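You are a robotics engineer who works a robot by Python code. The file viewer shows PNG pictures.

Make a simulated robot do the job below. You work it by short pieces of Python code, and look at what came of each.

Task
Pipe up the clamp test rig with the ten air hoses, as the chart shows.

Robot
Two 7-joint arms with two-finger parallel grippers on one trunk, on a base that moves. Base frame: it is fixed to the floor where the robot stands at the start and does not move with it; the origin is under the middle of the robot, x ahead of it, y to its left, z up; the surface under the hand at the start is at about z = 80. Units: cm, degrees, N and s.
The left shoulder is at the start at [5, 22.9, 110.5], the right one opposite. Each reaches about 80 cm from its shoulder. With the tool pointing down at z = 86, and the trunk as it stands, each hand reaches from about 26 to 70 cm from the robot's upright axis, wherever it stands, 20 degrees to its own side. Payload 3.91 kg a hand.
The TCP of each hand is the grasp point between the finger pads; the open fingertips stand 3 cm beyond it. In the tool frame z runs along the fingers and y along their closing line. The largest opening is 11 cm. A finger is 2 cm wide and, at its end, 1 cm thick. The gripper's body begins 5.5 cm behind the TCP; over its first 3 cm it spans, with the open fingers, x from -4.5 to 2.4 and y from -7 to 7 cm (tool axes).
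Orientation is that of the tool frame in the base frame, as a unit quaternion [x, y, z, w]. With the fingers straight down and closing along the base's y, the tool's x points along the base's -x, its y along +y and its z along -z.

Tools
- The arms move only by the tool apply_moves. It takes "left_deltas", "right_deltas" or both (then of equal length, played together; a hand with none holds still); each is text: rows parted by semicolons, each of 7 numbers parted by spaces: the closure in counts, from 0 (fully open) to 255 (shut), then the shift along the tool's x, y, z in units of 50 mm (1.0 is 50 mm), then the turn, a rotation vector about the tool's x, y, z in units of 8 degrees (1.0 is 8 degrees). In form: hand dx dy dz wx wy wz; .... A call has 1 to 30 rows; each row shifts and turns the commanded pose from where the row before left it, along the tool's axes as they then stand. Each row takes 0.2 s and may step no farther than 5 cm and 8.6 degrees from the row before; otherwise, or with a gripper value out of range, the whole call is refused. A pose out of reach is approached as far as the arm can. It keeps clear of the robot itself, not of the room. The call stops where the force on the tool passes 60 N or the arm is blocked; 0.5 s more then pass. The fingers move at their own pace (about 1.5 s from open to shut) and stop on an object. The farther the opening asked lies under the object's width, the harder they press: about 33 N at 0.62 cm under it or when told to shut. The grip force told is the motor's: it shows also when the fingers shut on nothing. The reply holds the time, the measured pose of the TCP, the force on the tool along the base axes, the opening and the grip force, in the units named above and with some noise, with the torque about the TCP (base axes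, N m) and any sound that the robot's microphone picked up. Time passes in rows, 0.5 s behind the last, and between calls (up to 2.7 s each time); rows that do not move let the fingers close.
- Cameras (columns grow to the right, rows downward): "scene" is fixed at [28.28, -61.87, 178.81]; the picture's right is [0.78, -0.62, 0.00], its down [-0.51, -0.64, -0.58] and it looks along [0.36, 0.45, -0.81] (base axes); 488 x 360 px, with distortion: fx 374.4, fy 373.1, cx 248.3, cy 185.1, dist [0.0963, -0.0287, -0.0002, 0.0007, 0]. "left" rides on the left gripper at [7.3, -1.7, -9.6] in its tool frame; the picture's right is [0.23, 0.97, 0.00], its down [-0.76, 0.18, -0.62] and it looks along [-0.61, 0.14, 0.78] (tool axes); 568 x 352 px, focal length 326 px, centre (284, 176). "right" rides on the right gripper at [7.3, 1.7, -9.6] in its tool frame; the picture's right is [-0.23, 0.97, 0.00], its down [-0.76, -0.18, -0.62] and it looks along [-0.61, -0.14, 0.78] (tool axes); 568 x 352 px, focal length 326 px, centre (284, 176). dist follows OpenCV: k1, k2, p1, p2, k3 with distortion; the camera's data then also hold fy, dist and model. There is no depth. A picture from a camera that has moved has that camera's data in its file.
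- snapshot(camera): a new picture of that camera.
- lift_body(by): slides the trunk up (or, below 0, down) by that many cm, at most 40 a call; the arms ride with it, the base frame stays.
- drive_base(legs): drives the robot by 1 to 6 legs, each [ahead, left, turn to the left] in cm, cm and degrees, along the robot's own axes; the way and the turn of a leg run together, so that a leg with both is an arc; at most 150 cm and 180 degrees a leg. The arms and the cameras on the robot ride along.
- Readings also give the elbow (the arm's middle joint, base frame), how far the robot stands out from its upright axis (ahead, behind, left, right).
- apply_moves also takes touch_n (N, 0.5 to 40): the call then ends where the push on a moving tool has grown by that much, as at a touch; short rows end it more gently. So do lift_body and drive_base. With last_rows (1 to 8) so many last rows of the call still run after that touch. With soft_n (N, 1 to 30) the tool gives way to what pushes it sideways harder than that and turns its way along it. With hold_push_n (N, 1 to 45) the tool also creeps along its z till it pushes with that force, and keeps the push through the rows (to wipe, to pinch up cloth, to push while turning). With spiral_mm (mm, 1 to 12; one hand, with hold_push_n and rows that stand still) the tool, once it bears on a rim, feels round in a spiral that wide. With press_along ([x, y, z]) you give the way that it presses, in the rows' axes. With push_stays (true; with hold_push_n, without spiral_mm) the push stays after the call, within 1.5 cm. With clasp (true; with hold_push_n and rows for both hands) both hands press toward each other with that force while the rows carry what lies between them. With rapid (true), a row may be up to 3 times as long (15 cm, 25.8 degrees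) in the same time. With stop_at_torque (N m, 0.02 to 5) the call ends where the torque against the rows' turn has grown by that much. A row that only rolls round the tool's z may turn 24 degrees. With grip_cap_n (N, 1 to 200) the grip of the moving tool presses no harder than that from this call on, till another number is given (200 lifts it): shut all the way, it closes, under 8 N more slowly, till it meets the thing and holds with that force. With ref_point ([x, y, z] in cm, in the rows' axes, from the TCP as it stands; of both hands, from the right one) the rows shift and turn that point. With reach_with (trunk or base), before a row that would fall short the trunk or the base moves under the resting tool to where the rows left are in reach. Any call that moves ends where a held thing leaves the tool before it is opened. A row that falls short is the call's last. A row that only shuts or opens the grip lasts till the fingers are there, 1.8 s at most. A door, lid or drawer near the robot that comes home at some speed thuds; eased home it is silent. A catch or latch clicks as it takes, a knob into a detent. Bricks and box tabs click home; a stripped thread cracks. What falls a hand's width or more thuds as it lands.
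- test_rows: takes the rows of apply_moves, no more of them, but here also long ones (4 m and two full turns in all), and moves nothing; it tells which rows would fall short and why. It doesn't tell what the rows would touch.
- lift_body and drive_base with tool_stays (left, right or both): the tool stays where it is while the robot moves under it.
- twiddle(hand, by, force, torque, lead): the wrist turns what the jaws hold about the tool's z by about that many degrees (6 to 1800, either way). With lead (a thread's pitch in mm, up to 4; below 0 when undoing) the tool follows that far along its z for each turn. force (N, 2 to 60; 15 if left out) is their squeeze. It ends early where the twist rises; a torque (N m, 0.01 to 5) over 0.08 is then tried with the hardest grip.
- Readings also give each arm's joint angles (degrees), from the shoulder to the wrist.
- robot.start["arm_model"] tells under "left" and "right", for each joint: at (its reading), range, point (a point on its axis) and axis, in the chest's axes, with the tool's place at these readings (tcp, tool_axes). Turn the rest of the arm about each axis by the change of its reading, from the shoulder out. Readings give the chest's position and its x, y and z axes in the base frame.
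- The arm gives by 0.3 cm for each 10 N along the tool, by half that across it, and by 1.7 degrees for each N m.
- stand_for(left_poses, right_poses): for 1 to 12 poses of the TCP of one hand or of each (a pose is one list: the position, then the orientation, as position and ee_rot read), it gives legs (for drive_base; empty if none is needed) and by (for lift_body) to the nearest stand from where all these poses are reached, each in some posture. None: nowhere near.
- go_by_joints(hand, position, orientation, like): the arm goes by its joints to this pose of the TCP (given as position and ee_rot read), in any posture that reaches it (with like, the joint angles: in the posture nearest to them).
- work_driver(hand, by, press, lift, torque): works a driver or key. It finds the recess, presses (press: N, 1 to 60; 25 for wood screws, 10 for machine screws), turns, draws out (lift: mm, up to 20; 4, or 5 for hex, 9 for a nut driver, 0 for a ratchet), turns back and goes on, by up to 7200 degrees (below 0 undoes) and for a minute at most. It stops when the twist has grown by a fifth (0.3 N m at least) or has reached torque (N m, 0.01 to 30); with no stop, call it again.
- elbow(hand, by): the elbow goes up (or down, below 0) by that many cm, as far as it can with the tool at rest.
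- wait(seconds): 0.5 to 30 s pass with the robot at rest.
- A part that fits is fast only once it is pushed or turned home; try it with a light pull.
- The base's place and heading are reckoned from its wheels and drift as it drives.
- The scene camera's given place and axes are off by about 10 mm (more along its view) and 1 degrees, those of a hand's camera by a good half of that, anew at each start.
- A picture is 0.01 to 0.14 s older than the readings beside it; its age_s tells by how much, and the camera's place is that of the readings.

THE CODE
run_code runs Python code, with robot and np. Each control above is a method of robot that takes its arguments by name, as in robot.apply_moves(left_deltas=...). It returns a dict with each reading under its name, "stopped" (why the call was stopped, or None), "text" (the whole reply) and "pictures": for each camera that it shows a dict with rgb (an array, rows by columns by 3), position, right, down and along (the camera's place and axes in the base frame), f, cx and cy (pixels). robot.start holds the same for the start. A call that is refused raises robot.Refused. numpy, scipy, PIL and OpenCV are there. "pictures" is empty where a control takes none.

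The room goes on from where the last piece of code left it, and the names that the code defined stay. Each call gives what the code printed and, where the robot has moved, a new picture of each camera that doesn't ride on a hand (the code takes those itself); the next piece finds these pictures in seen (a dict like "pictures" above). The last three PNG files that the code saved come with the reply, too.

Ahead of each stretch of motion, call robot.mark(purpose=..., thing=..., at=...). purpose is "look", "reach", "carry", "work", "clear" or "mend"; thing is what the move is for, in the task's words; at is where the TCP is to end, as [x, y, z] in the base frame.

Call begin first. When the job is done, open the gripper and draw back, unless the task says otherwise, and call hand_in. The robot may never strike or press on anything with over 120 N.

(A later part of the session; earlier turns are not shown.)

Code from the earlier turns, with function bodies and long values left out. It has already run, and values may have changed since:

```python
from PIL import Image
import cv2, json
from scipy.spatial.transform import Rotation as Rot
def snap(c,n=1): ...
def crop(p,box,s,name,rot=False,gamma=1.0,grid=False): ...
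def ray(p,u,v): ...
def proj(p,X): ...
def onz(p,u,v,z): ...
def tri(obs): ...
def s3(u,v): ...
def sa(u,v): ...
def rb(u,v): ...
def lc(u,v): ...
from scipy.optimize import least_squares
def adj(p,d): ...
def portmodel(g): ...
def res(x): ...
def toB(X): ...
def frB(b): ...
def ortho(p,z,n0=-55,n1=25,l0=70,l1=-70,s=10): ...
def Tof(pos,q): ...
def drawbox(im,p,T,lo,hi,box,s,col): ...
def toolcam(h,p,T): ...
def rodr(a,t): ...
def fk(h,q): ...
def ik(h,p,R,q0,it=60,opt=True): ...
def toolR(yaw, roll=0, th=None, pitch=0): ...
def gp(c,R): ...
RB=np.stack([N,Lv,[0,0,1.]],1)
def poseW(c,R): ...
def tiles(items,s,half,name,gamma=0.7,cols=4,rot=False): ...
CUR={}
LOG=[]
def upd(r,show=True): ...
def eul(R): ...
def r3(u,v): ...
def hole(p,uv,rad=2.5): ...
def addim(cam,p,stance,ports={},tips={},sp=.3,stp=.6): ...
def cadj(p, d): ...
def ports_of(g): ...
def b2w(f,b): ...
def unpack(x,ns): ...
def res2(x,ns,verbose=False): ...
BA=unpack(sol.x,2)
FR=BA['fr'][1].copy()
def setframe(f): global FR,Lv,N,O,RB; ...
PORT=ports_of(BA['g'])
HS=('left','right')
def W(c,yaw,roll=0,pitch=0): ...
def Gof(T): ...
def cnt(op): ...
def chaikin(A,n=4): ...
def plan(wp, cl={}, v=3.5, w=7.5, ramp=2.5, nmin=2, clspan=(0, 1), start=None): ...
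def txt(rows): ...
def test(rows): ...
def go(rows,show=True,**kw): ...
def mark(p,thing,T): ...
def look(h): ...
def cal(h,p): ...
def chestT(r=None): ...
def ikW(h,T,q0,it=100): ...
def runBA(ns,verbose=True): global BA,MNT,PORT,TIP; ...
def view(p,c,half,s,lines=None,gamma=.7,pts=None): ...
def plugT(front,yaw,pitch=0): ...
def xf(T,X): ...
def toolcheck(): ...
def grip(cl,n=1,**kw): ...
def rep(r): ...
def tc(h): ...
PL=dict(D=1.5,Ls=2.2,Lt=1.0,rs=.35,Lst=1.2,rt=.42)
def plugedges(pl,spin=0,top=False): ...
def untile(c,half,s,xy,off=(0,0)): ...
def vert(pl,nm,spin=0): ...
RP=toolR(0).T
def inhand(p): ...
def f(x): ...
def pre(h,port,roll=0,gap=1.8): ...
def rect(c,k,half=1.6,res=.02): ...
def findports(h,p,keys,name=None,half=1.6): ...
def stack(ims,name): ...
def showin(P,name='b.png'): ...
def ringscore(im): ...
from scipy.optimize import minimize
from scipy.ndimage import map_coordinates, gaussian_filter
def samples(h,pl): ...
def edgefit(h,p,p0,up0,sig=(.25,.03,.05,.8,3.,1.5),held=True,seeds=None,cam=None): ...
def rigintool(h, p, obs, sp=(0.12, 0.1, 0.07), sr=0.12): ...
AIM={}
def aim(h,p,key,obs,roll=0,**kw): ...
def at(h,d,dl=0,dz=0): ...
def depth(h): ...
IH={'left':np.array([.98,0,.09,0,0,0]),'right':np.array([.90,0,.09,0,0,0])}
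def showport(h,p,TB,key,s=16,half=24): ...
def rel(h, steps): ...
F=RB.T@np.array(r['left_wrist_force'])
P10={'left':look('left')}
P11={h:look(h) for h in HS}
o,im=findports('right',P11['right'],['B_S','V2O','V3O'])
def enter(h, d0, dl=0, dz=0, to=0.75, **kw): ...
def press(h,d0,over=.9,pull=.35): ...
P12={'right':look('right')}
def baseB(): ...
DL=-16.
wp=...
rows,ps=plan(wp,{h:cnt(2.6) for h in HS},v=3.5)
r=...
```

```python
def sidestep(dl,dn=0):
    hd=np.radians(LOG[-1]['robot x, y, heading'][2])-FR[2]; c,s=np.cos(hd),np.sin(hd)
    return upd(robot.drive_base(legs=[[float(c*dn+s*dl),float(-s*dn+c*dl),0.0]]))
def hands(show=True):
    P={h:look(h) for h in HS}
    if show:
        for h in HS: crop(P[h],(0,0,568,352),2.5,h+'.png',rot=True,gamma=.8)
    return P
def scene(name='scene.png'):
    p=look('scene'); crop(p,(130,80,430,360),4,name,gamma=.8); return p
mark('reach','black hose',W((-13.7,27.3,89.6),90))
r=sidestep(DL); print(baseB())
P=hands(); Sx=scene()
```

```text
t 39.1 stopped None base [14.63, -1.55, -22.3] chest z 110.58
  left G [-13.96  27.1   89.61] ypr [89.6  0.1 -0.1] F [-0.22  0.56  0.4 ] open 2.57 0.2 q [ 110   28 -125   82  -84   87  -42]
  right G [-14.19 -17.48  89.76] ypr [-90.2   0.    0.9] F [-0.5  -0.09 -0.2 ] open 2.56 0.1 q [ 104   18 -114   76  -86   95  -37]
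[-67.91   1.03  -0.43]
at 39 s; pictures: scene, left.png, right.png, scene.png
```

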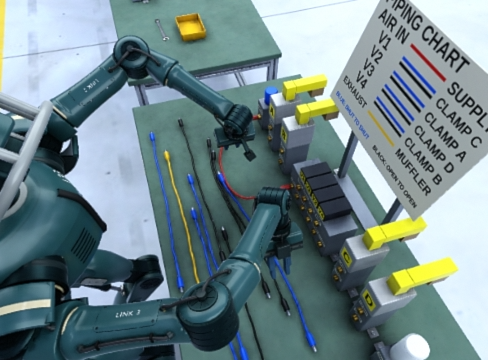

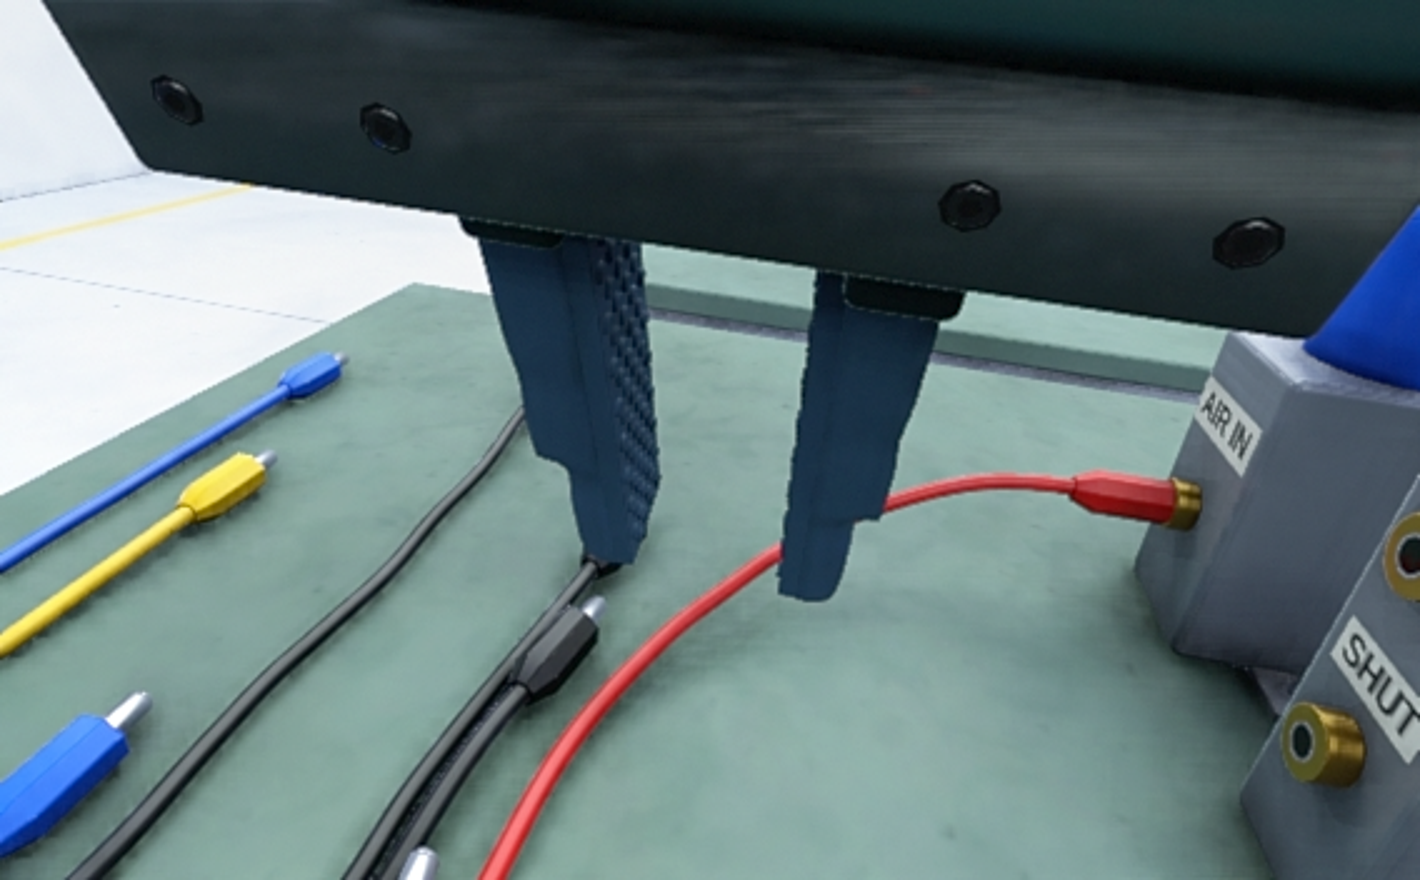

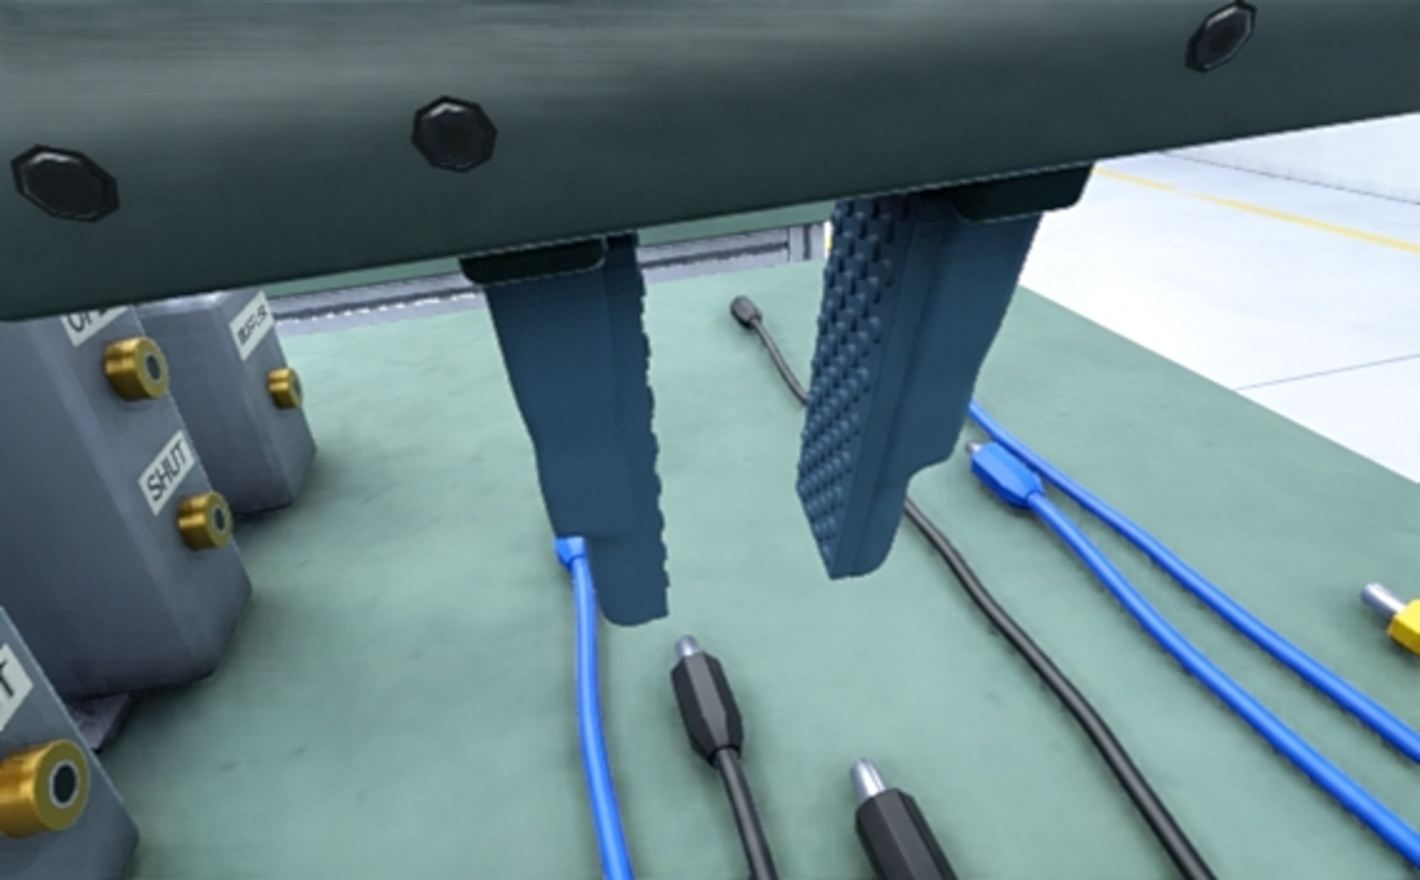

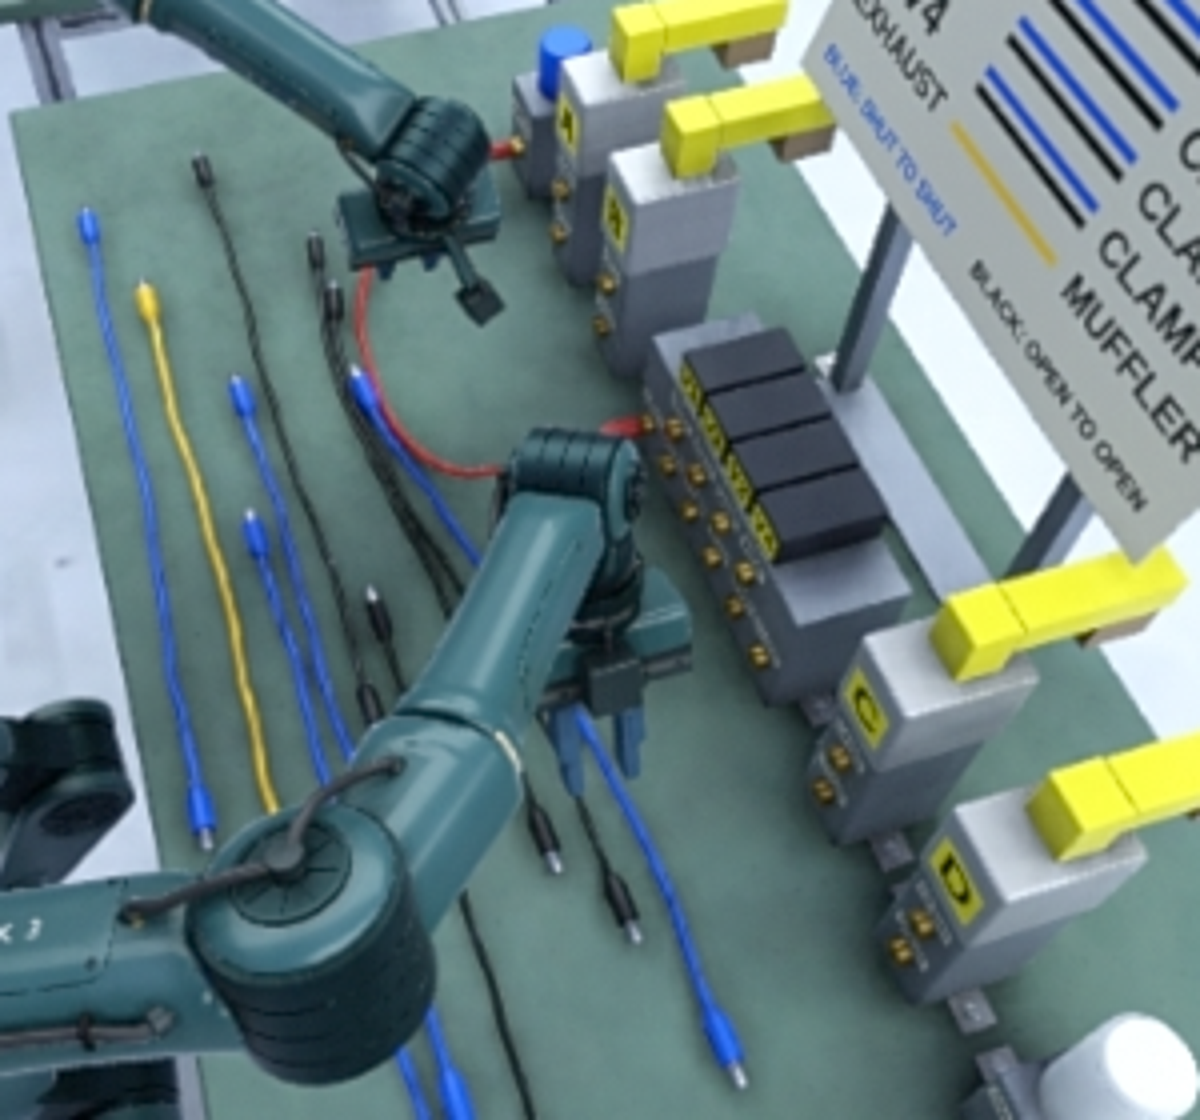

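```python
def register(obs,sp=(.6,.6,.5)):
    # obs: list of (hand, picture, {port: pixel}); refits the bench frame
    f0=FR.copy(); b=np.array(LOG[-1]['robot x, y, heading'][:2])
    def fr(x):
        a=np.radians(x[2]); R=np.array([[np.cos(a),-np.sin(a)],[np.sin(a),np.cos(a)]]); return np.r_[R@(f0[:2]-b)+b+x[:2],f0[2]+a]
    def f(x):
        r=list(x[:3]/np.array(sp))+list(x[3:]/.08)
        for j,(h,p,o) in enumerate(obs):
            c=cal(h,p); c['position']=c['position']+x[3+3*j:6+3*j]
            for k,uv in o.items(): r+=list((proj(c,b2w(fr(x),PORT[k]))-uv)/.4)
        return np.array(r)
    s=least_squares(f,np.zeros(3+3*len(obs)),loss='soft_l1'); setframe(fr(s.x)); print('frame shift',s.x,'res',(s.fun[3+3*len(obs):]*.4).round(1),'base',baseB())
oL,a=findports('left',P['left'],['A_S']); oR,b=findports('right',P['right'],['C_S','D_S','D_O']); stack([np.hstack([a,b])],'c.png')
register([('left',P['left'],oL),('right',P['right'],oR)])
def ortho2(c,z,n0,n1,l0,l1,s,gamma=.7,fr=None):
    nn=np.arange(n1,n0,-1/s); ll=np.arange(l0,l1,-1/s); NN,LL=np.meshgrid(nn,ll,indexing='ij')
    X=b2w(FR if fr is None else fr,np.stack([NN,LL,NN*0+z],-1)); uv=proj(c,X).astype(np.float32); uv[(X-c['position'])@c['along']<1]=-9
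    im=cv2.remap((255*(c['rgb']/255.)**gamma).astype(np.uint8),uv[...,0],uv[...,1],cv2.INTER_CUBIC); g=5 if s>=14 else 10
    for v in range(int(np.ceil(n0/g))*g,int(n1)+1,g):
        y=int((n1-v)*s); cv2.putText(im,str(v),(2,y+4),0,.45,(255,0,255),1)
        for u in range(int(np.ceil(l1/g))*g,int(l0)+1,g): cv2.drawMarker(im,(int((l0-u)*s),y),(255,0,255),cv2.MARKER_CROSS,5,1)
    for v in range(int(np.ceil(l1/g))*g,int(l0)+1,g): cv2.putText(im,str(v),(int((l0-v)*s)-10,14),0,.45,(255,0,255),1)
    return im
def topview(name='a.png',p=None,z=80.5):
    p=p or look('scene'); Image.fromarray(ortho2(cal('scene',p),z,-44,4,60,-48,15,fr=BA['fr'][0])).save(name)
topview('a.png')
stack([np.hstack([ortho2(cal('left',P['left']),80.7,-32,-4,52,22,28),ortho2(cal('right',P['right']),80.7,-32,-4,-12,-42,28)])],'b.png')
```

```text
left A_S offset l,z [-0.46  0.18] score 73
  right C_S offset l,z [-0.7  -0.26] score 83
  right D_S offset l,z [-0.86 -0.24] score 35
  right D_O offset l,z [-0.84 -0.18] score 41
frame shift [-0.17 -0.25 -0.13 -0.05 -0.02 -0.13  0.06  0.02  0.06] res [ 0.1 -0.1  0.3  0.  -0.2 -0.1 -0.2  0.2] base [-67.84   1.32  -0.3 ]
at 39 s; pictures: c.png, a.png, b.png
```

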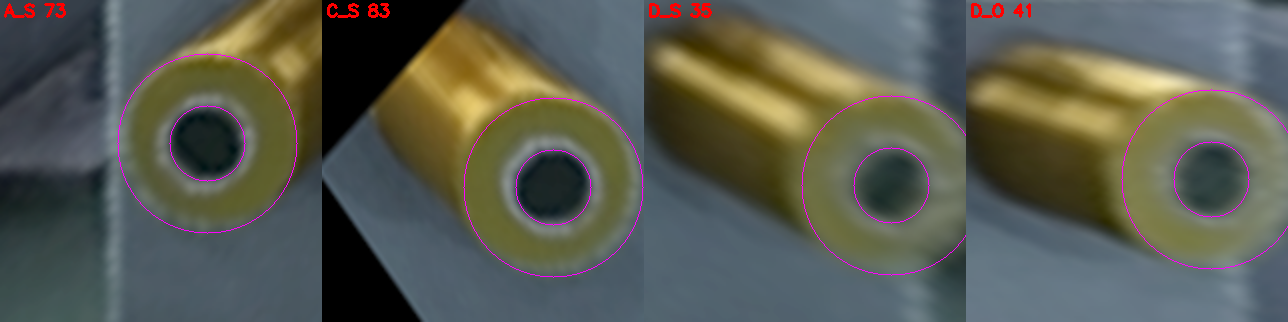

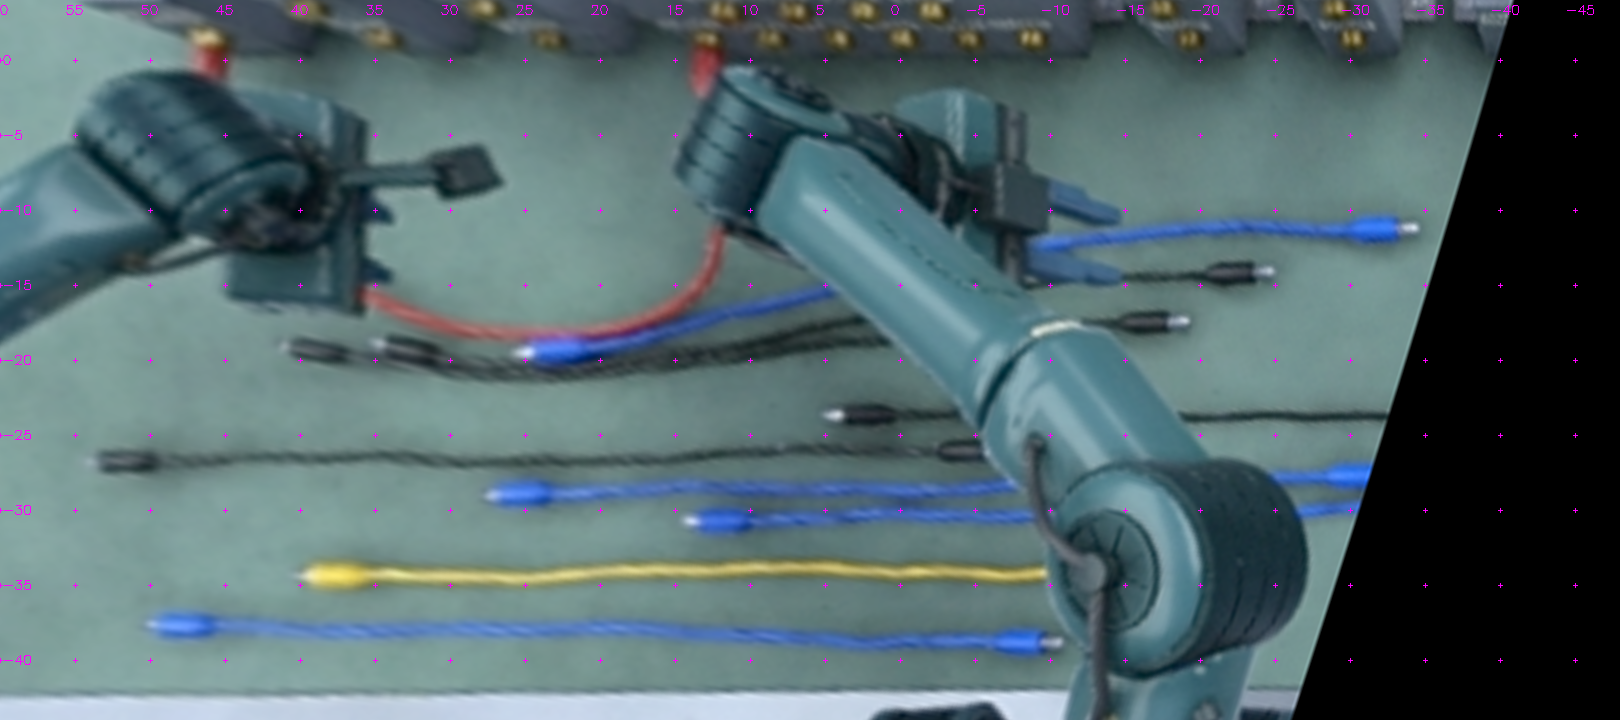

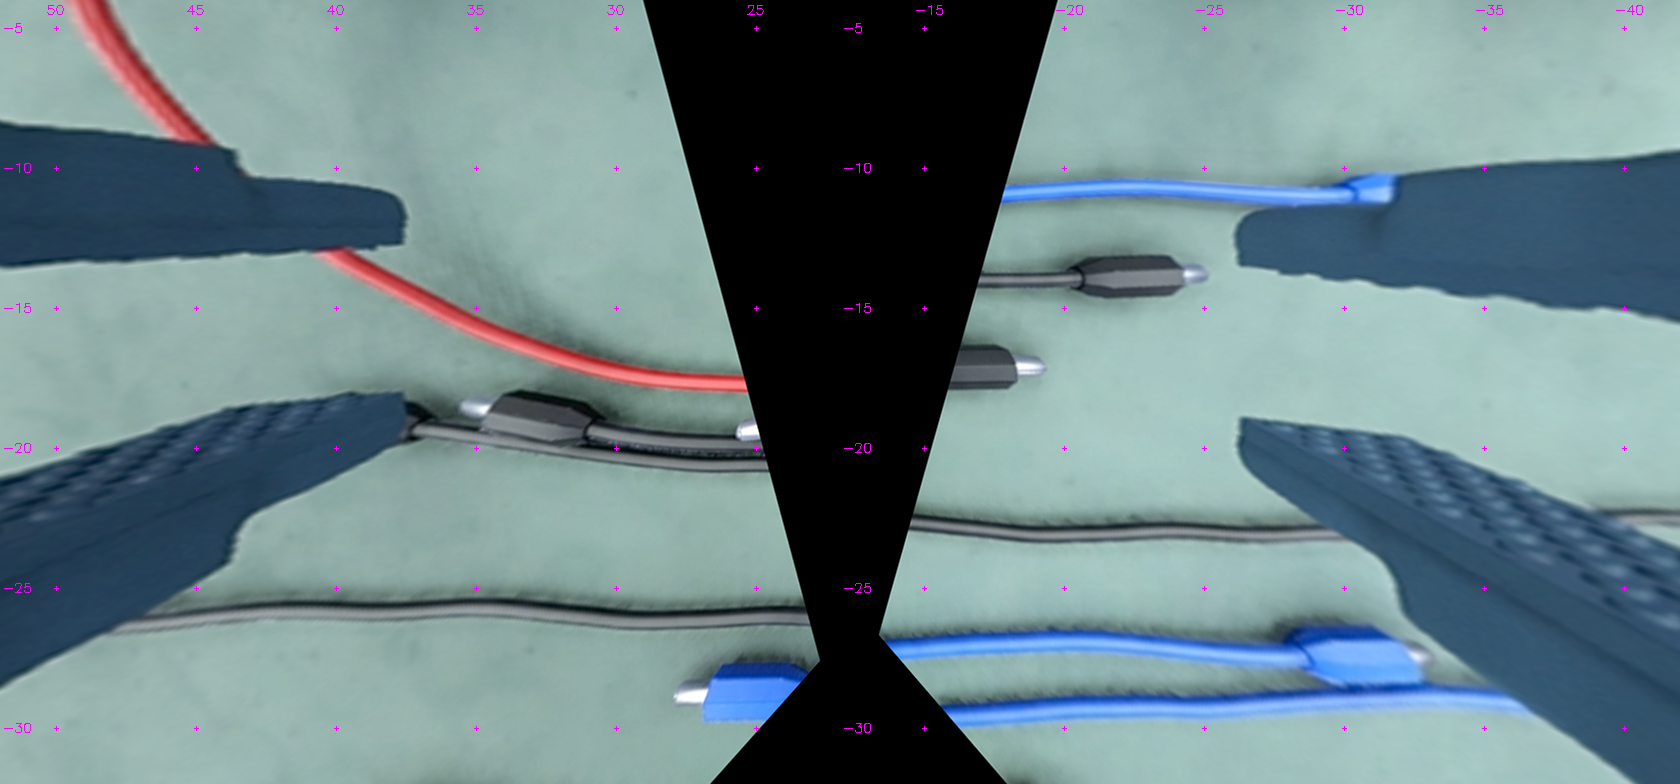

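```python
def pregrasp(c,yaw,back=4.0,up=6.0):
    a=np.radians(yaw); return W((c[0]-back*np.cos(a),c[1]-back*np.sin(a),80.65+up),yaw)
def findplug(h,p,c,yaw,spin=0):
    # c: guess of the sleeve's front (n,l); the plug lies on the bench
    cam=tc(h); q=cal(h,p)
    def M(c): T=np.eye(4); T[:3,:3]=np.stack([c['right'],c['down'],c['along']],1); T[:3,3]=c['position']; return T
    Pp,D,Wt=samples2(PL); lab=cv2.cvtColor((255*(p['rgb']/255.)**.7).astype(np.uint8),cv2.COLOR_RGB2LAB).astype(np.float32)
    G={s:[[gaussian_filter(lab[...,k],s,order=o)*s for k in range(3)] for o in((0,1),(1,0))] for s in(1.6,.8)}
    def TT(x): return plugT([x[0],x[1],ZA],x[2])@np.block([[Rot.from_euler('x',x[3],degrees=True).as_matrix(),np.zeros((3,1))],[np.zeros((1,3)),np.ones((1,1))]])
    def cost(x,s):
        T=TT(x); uv=proj(q,xf(T,Pp)); d=proj(q,xf(T,Pp+.01*D))-uv; d/=np.linalg.norm(d,axis=1)[:,None]; co=[uv[:,1],uv[:,0]]
        g=np.sqrt(sum((map_coordinates(G[s][0][k],co,order=1)*d[:,1]-map_coordinates(G[s][1][k],co,order=1)*d[:,0])**2 for k in range(3)))
        return -(Wt*np.log1p(g/2)).sum()+.5*((x[2]-yaw)/10)**2+.5*(x[3]/4)**2
    cand=sorted([(cost([c[0]+a,c[1]+b,yaw+y,0],1.6),[c[0]+a,c[1]+b,yaw+y,0]) for a in np.arange(-.75,.76,.15) for b in np.arange(-.8,.81,.2) for y in(-8,-4,0,4,8)])[:5]
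    best=None; sc=np.array([.1,.15,2,3])
    for _,x in cand:
        x=np.array(x,float)
        for s in(1.6,.8):
            r=minimize(lambda z:cost(x+z*sc,s),np.zeros(4),method='Nelder-Mead',options=dict(initial_simplex=np.vstack([np.zeros(4),np.eye(4)*.7]),xatol=.03,fatol=.01)); x=x+r.x*sc
        if best is None or r.fun<best[0]: best=(r.fun,x)
    x=best[1]; T=TT(x); print(' ',h,'plug front',x,'score',round(best[0]))
    Ttool=M(cam)@np.linalg.inv(M(q))@T     # plug in the tool frame
    return CUR[h]@Ttool, view(p,proj(q,xf(T,[-1,0,0])),50,8,proj(q,xf(T,plugedges(PL,top=True))),gamma=.55)
def samples2(pl):
    a=np.radians(np.arange(8)*45+22.5); cs=np.stack([np.cos(a),np.sin(a)],1); R=pl['D']/2/np.cos(np.pi/8)
    ring=lambda x,r: np.c_[np.full(8,x),cs*r]
    A,B,Cc=ring(0,R),ring(-pl['Ls'],R),ring(-pl['Ls']-pl['Lt'],pl['rt']); E=[]
    for i in(0,1,2): E.append((A[i],A[i+1],5,1.5))
    for i in(1,2): E+=[(A[i],B[i],6,.5)]
    for i in(0,3): E+=[(A[i],B[i],7,1.),(B[i],Cc[i],3,.6)]
    for i in(0,1,2): E.append((Cc[i],Cc[i+1],3,1.))
    for s in(1,-1): E.append((np.array([.6,s*pl['rs'],0]),np.array([1.25,s*pl['rs'],0]),3,1.))
    t=np.radians(np.linspace(30,150,7)); c=np.c_[np.full(7,pl['Lst']-.08),pl['rs']*np.cos(t),pl['rs']*np.sin(t)]
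    for i in range(6): E.append((c[i],c[i+1],1,1.5))
    P=[];D=[];Wt=[]
    for p,q,n,w in E:
        for s in (np.arange(n)+.5)/n: P.append(p+(q-p)*s); D.append((q-p)/np.linalg.norm(q-p)); Wt.append(w)
    return np.array(P),np.array(D),np.array(Wt)
ZA=80.68
gl,gr=(-18.8,40.4),(-17.1,-18.1)
TL,TR=pregrasp((gl[0],gl[1]-1.2),88),pregrasp((gr[0],gr[1]+1.2),-90)
rows,ps=plan({'left':[TL],'right':[TR]},v=3.)
if test(rows):
    mark('reach','black hose',TL); r=go(rows)
    P=hands(False); PT={}
    PT['left'],a=findplug('left',P['left'],gl,88); PT['right'],b=findplug('right',P['right'],gr,-90)
    stack([np.hstack([a,b])],'a.png')
    stack([np.hstack([np.array(crop(P[h],(84,0,484,260),2,'tmp.jpg',rot=True,gamma=.7)) for h in HS])],'b.png')
```

```text
rows 6 every row is in reach
t 40.8 stopped None base [14.62, -1.58, -22.3] chest z 110.39
  left G [-18.98  35.18  86.78] ypr [88.3  0.  -0. ] F [ 0.47 -0.35 -0.5 ] open 2.57 0.0 q [ 110   45 -125   97  -95   86  -42]
  right G [-17.11 -12.69  86.69] ypr [-90.2  -0.3   0.1] F [-0.48 -0.41  0.5 ] open 2.56 0.0 q [ 101   15 -114   81  -86   93  -27]
  left plug front [-18.79  39.92  80.98   0.  ] score -141
  right plug front [-17.26 -18.03 -89.15  -2.3 ] score -153
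at 41 s; pictures: scene, a.png, b.png
```

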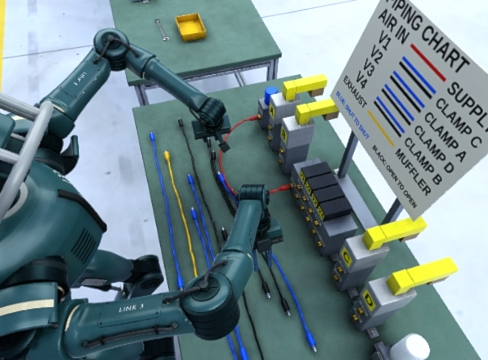

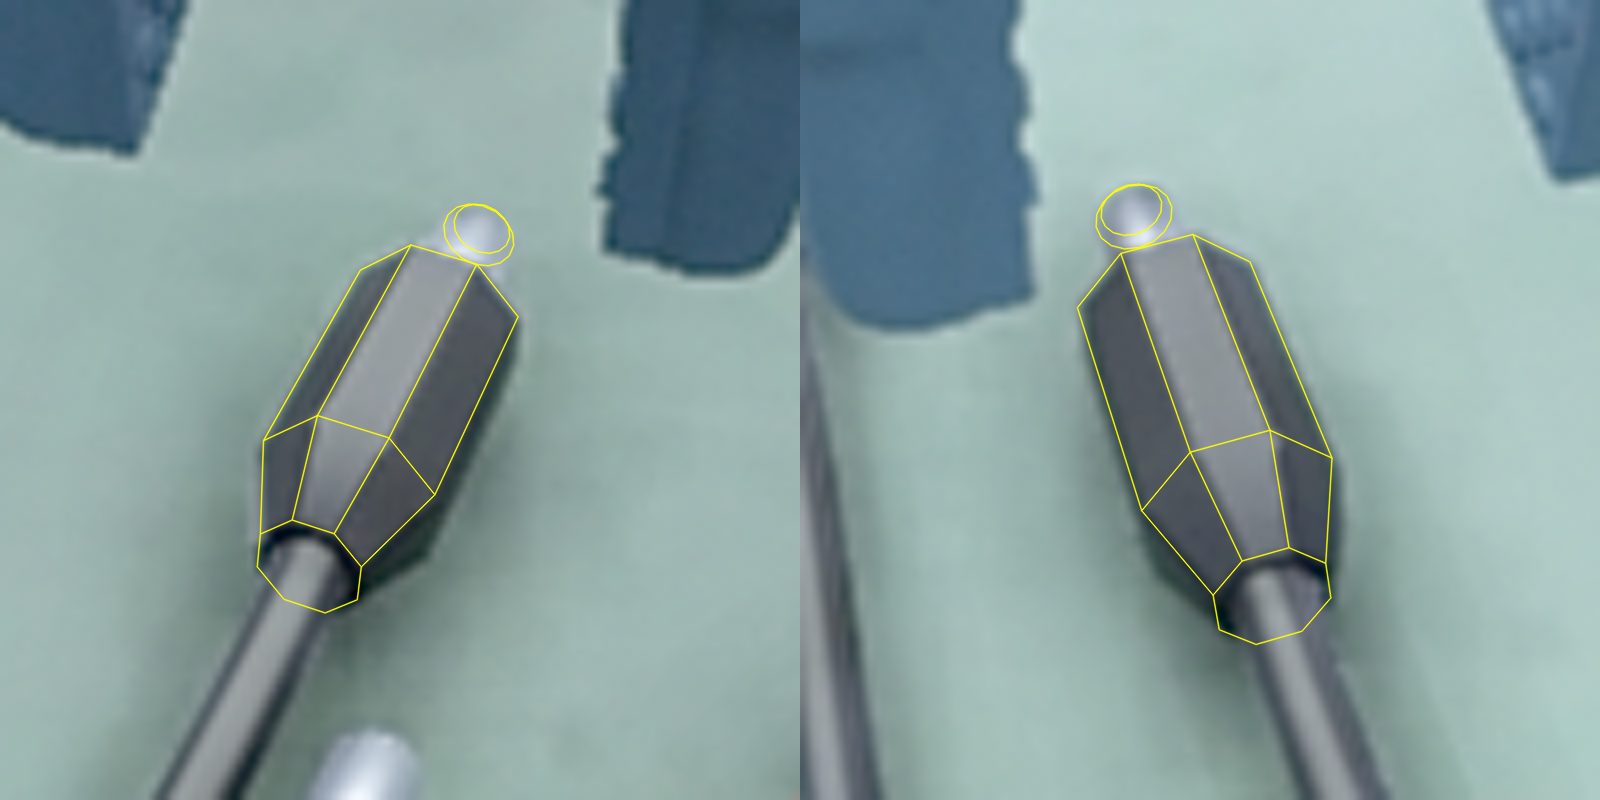

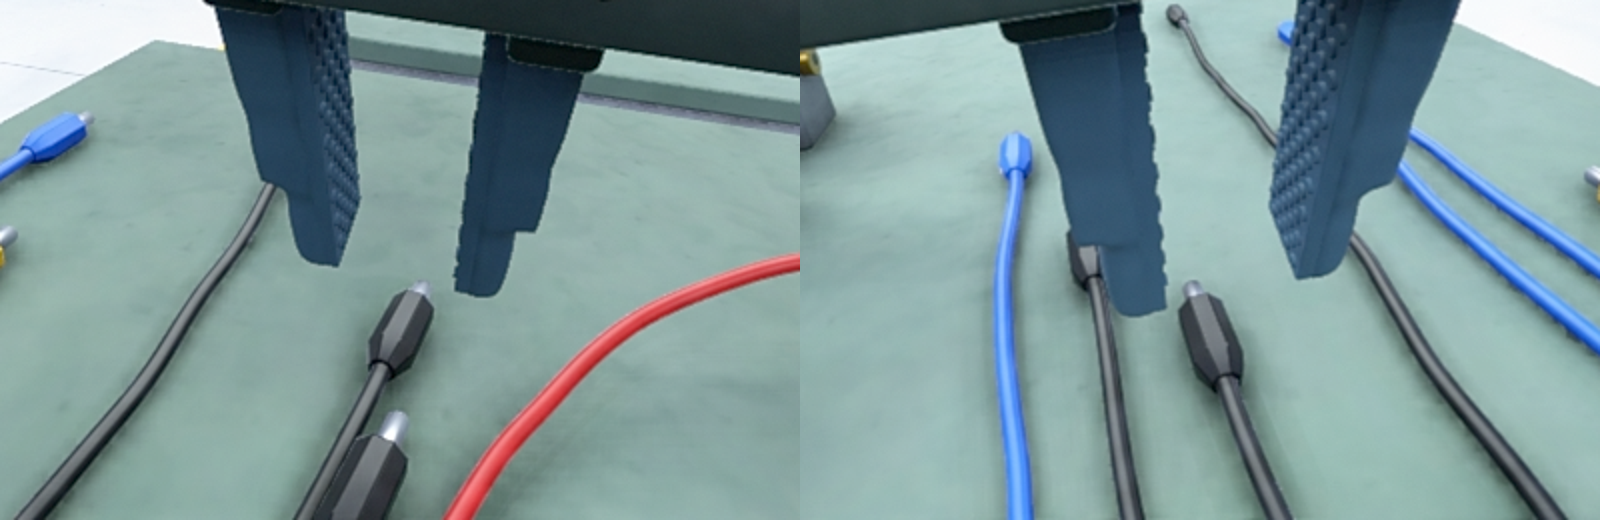

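```python
def graspposes(PT,back=1.15,z=80.55,side={}):
    out={}
    for h,T in PT.items():
        ax=RB.T@T[:3,0]; yaw=np.degrees(np.arctan2(ax[1],ax[0])); g=toB(T[:3,3])-back*ax; g[2]=z; g[0]+=side.get(h,0); out[h]=(g,yaw)
    return out
def descend(PT,thing,cl={},**kw):
    GP=graspposes(PT,**kw); wp={}
    for h,(g,yaw) in GP.items():
        a=np.radians(yaw); wp[h]=[W(g+[-.5*np.cos(a),-.5*np.sin(a),2.8],yaw),W(g,yaw)]
    rows,ps=plan(wp,cl,v=1.8,ramp=2.5,clspan=(0,.5))
    if not test(rows): return None
    mark('reach',thing,wp[list(wp)[0]][-1]); return go(rows)
def inhandfit(P,hs=HS,f0=1.15,name='b.png'):
    for h in hs:
        IH[h],c=edgefit(h,P[h],[f0,0,.08,0,0,0],.08,sig=(.25,.02,.015,.6,1.,2.),seeds=[(0,0),(.2,0),(-.2,0)]); print(' ',h,'in hand',IH[h],round(c))
    showin({h:P[h] for h in hs},name)
r=descend(PT,'black hose')
if r and r['stopped'] is None and all(r[h+'_wrist_force'][2]<12 for h in HS):
    r=grip({h:255 for h in HS}); P=hands(False); inhandfit(P)
```

```text
rows 7 every row is in reach
t 42.4 stopped None base [14.62, -1.58, -22.3] chest z 110.55
  left G [-19.    39.    80.65] ypr [80.9  0.  -0.1] F [ 0.67 -0.05  3.9 ] open 2.57 0.1 q [ 101   51 -124   97 -106   78  -50]
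  right G [-17.26 -16.79  80.66] ypr [-89.2   0.4  -0.2] F [0.24 0.21 3.9 ] open 2.56 0.0 q [  96   19 -118   83  -93   86  -28]
t 43.2 stopped None base [14.62, -1.58, -22.3] chest z 110.53
  left G [-19.15  38.86  80.53] ypr [80.8  0.1 -0. ] F [-2.39 -0.75  4.9 ] open 1.37 33.4 q [ 101   51 -124   97 -106   78  -50]
  right G [-17.35 -16.91  80.65] ypr [-89.2   0.4  -0.2] F [-0.8   0.65  3.3 ] open 1.33 32.7 q [  96   19 -118   83  -93   86  -28]
  left in hand [ 1.03  0.02  0.07  0.33 -0.47  0.46] -175
  right in hand [ 0.99  0.    0.07  0.17 -0.47 -0.67] -137
at 43 s; pictures: scene, b.png
```

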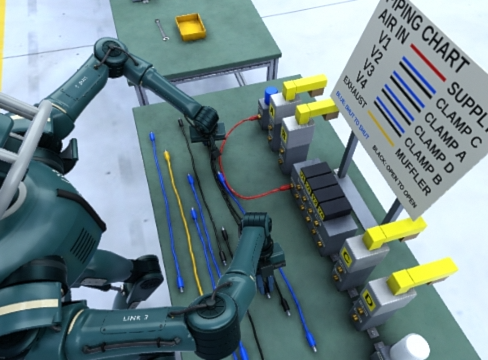

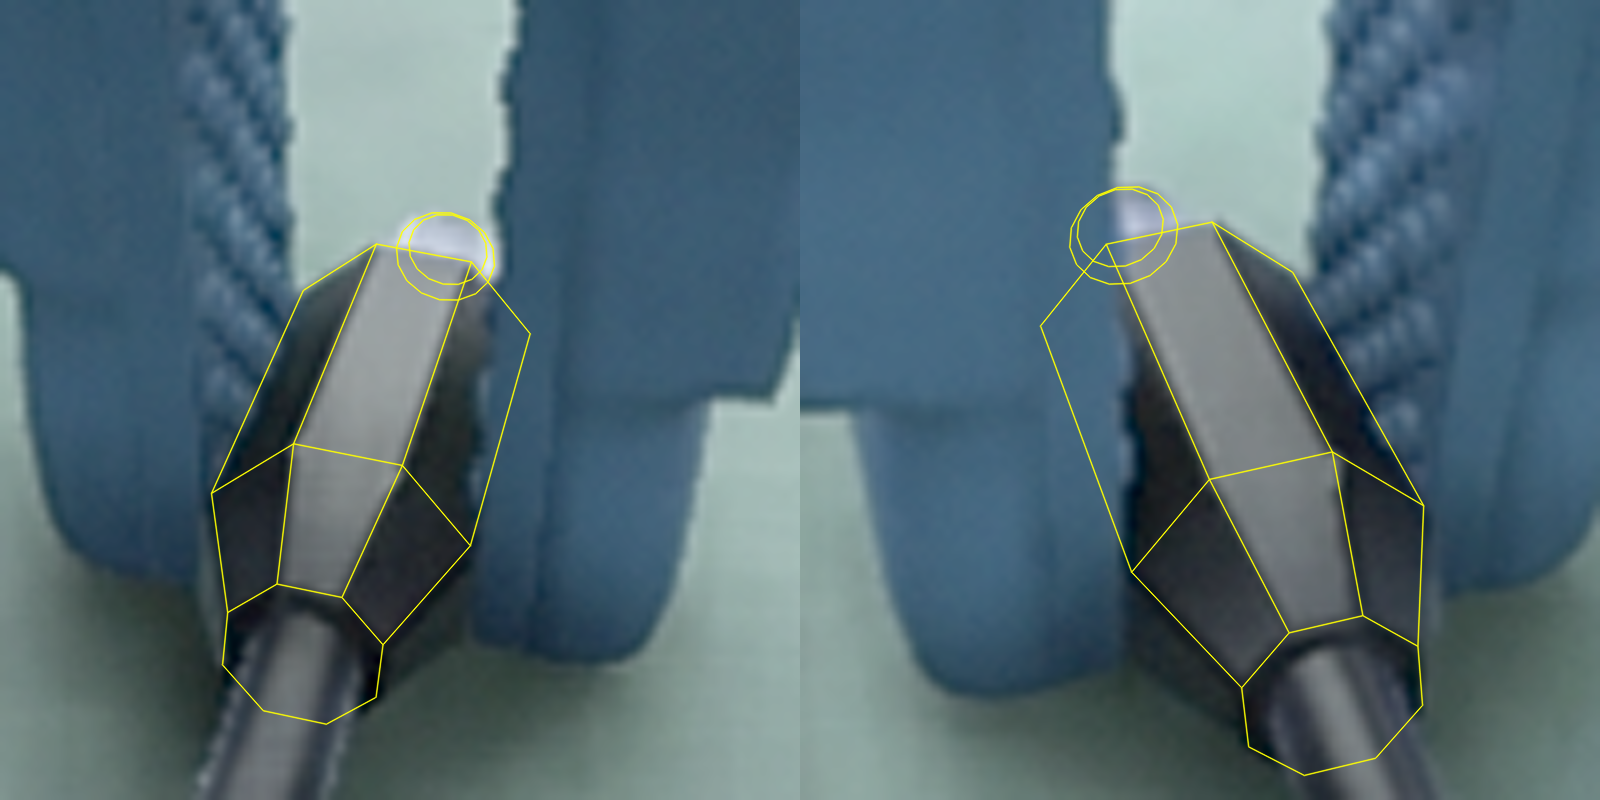

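```python
def pre(h,port,roll=0,gap=1.3,side=.4):
    sg=1 if h=='left' else -1; R=toolR(0,roll)
    c=PORT[port]+[-(IH[h][0]+PL['Lst']+gap),0,0]-sg*side*R[:,1]-IH[h][2]*(R@RP[:,2])
    return W(c,0,roll)
def carry(keys,rolls={},nback=None,zlow=84.5,zhi=96.,show=True):
    wp={}; g0={h:Gof(CUR[h]) for h in HS}; T1={h:pre(h,keys[h],rolls.get(h,0),side=.4 if h=='left' else .55) for h in HS}; g1={h:Gof(T1[h]) for h in HS}
    mid0=(g0['left'][1]+g0['right'][1])/2; mid1=(g1['left'][1]+g1['right'][1])/2; s0=(g0['left'][1]-g0['right'][1])/2; s1=(g1['left'][1]-g1['right'][1])/2
    for h in HS:
        sg=1 if h=='left' else -1; y0=eul(CUR[h][:3,:3])[0]; ro=rolls.get(h,0); nb=g0[h][0] if nback is None else nback
        L=lambda fm,s: mid0+(mid1-mid0)*fm+sg*s
        nm=(nb-7)/2
        wp[h]=[W((nb,L(0,s0-.25),zlow),y0),W((nb+.5,L(.15,s0-1.5),zhi-4),sg*78),W((nm,L(.6,(s0+s1)/2-.5),zhi+1),sg*42,ro*.3),W((-7,L(1,s1),max(zhi-1,g1[h][2]+4)),sg*4,ro*.9),W((g1[h][0]-1.3,g1[h][1],g1[h][2]+.6),0,ro),T1[h]]
    rows,ps=plan(wp,v=3.5)
    if show:
        for a,b in list(zip(ps['left'],ps['right']))[::2]: print(Gof(a),eul(a[:3,:3])[0].round(),Gof(b),np.linalg.norm(Gof(a)-Gof(b)).round(1))
    return rows,T1
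KEY={'left':'B_O','right':'V4O'}
rows,T1=carry(KEY,nback=-21.3)
if test(rows):
    mark('carry','black hose',T1['left']); r=go(rows); P=hands(); Sx=scene()
```

```text
[-19.41  38.83  81.01] 81.0 [-17.83 -16.88  81.11] 55.7
[-21.02  38.33  85.37] 80.0 [-20.86 -16.57  85.38] 54.9
[-20.23  36.28  91.31] 75.0 [-20.23 -15.62  91.31] 51.9
[-17.84  33.14  94.22] 62.0 [-17.84 -13.84  94.22] 47.0
[-15.19  29.9   95.8 ] 48.0 [-15.19 -11.92  95.8 ] 41.8
[-12.53  26.68  96.29] 33.0 [-12.53  -9.94  96.29] 36.6
[-9.84 23.49 95.77] 19.0 [-9.84 -7.9  95.74] 31.4
[-6.9  20.53 93.98] 5.0 [-6.89 -6.   92.75] 26.6
[-5.17 20.1  90.86] 1.0 [-5.15 -5.72 86.35] 26.2
[-3.71 20.1  89.6 ] -0.0 [-3.67 -5.72 84.29] 26.4
rows 19 every row is in reach
t 47.5 stopped None base [14.62, -1.58, -22.3] chest z 110.39
  left G [-3.53 20.08 89.55] ypr [-0.2  0.1  0.2] F [-0.71  0.15 -0.2 ] open 1.38 33.3 q [ 101   32 -110   78  -96   61 -131]
  right G [-3.52 -5.64 84.02] ypr [ 0.1  0.1 -0.2] F [-0.28  0.96  0.3 ] open 1.33 32.7 q [  93   13 -108   67 -101   61 -120]
at 48 s; pictures: scene, left.png, right.png, scene.png
```

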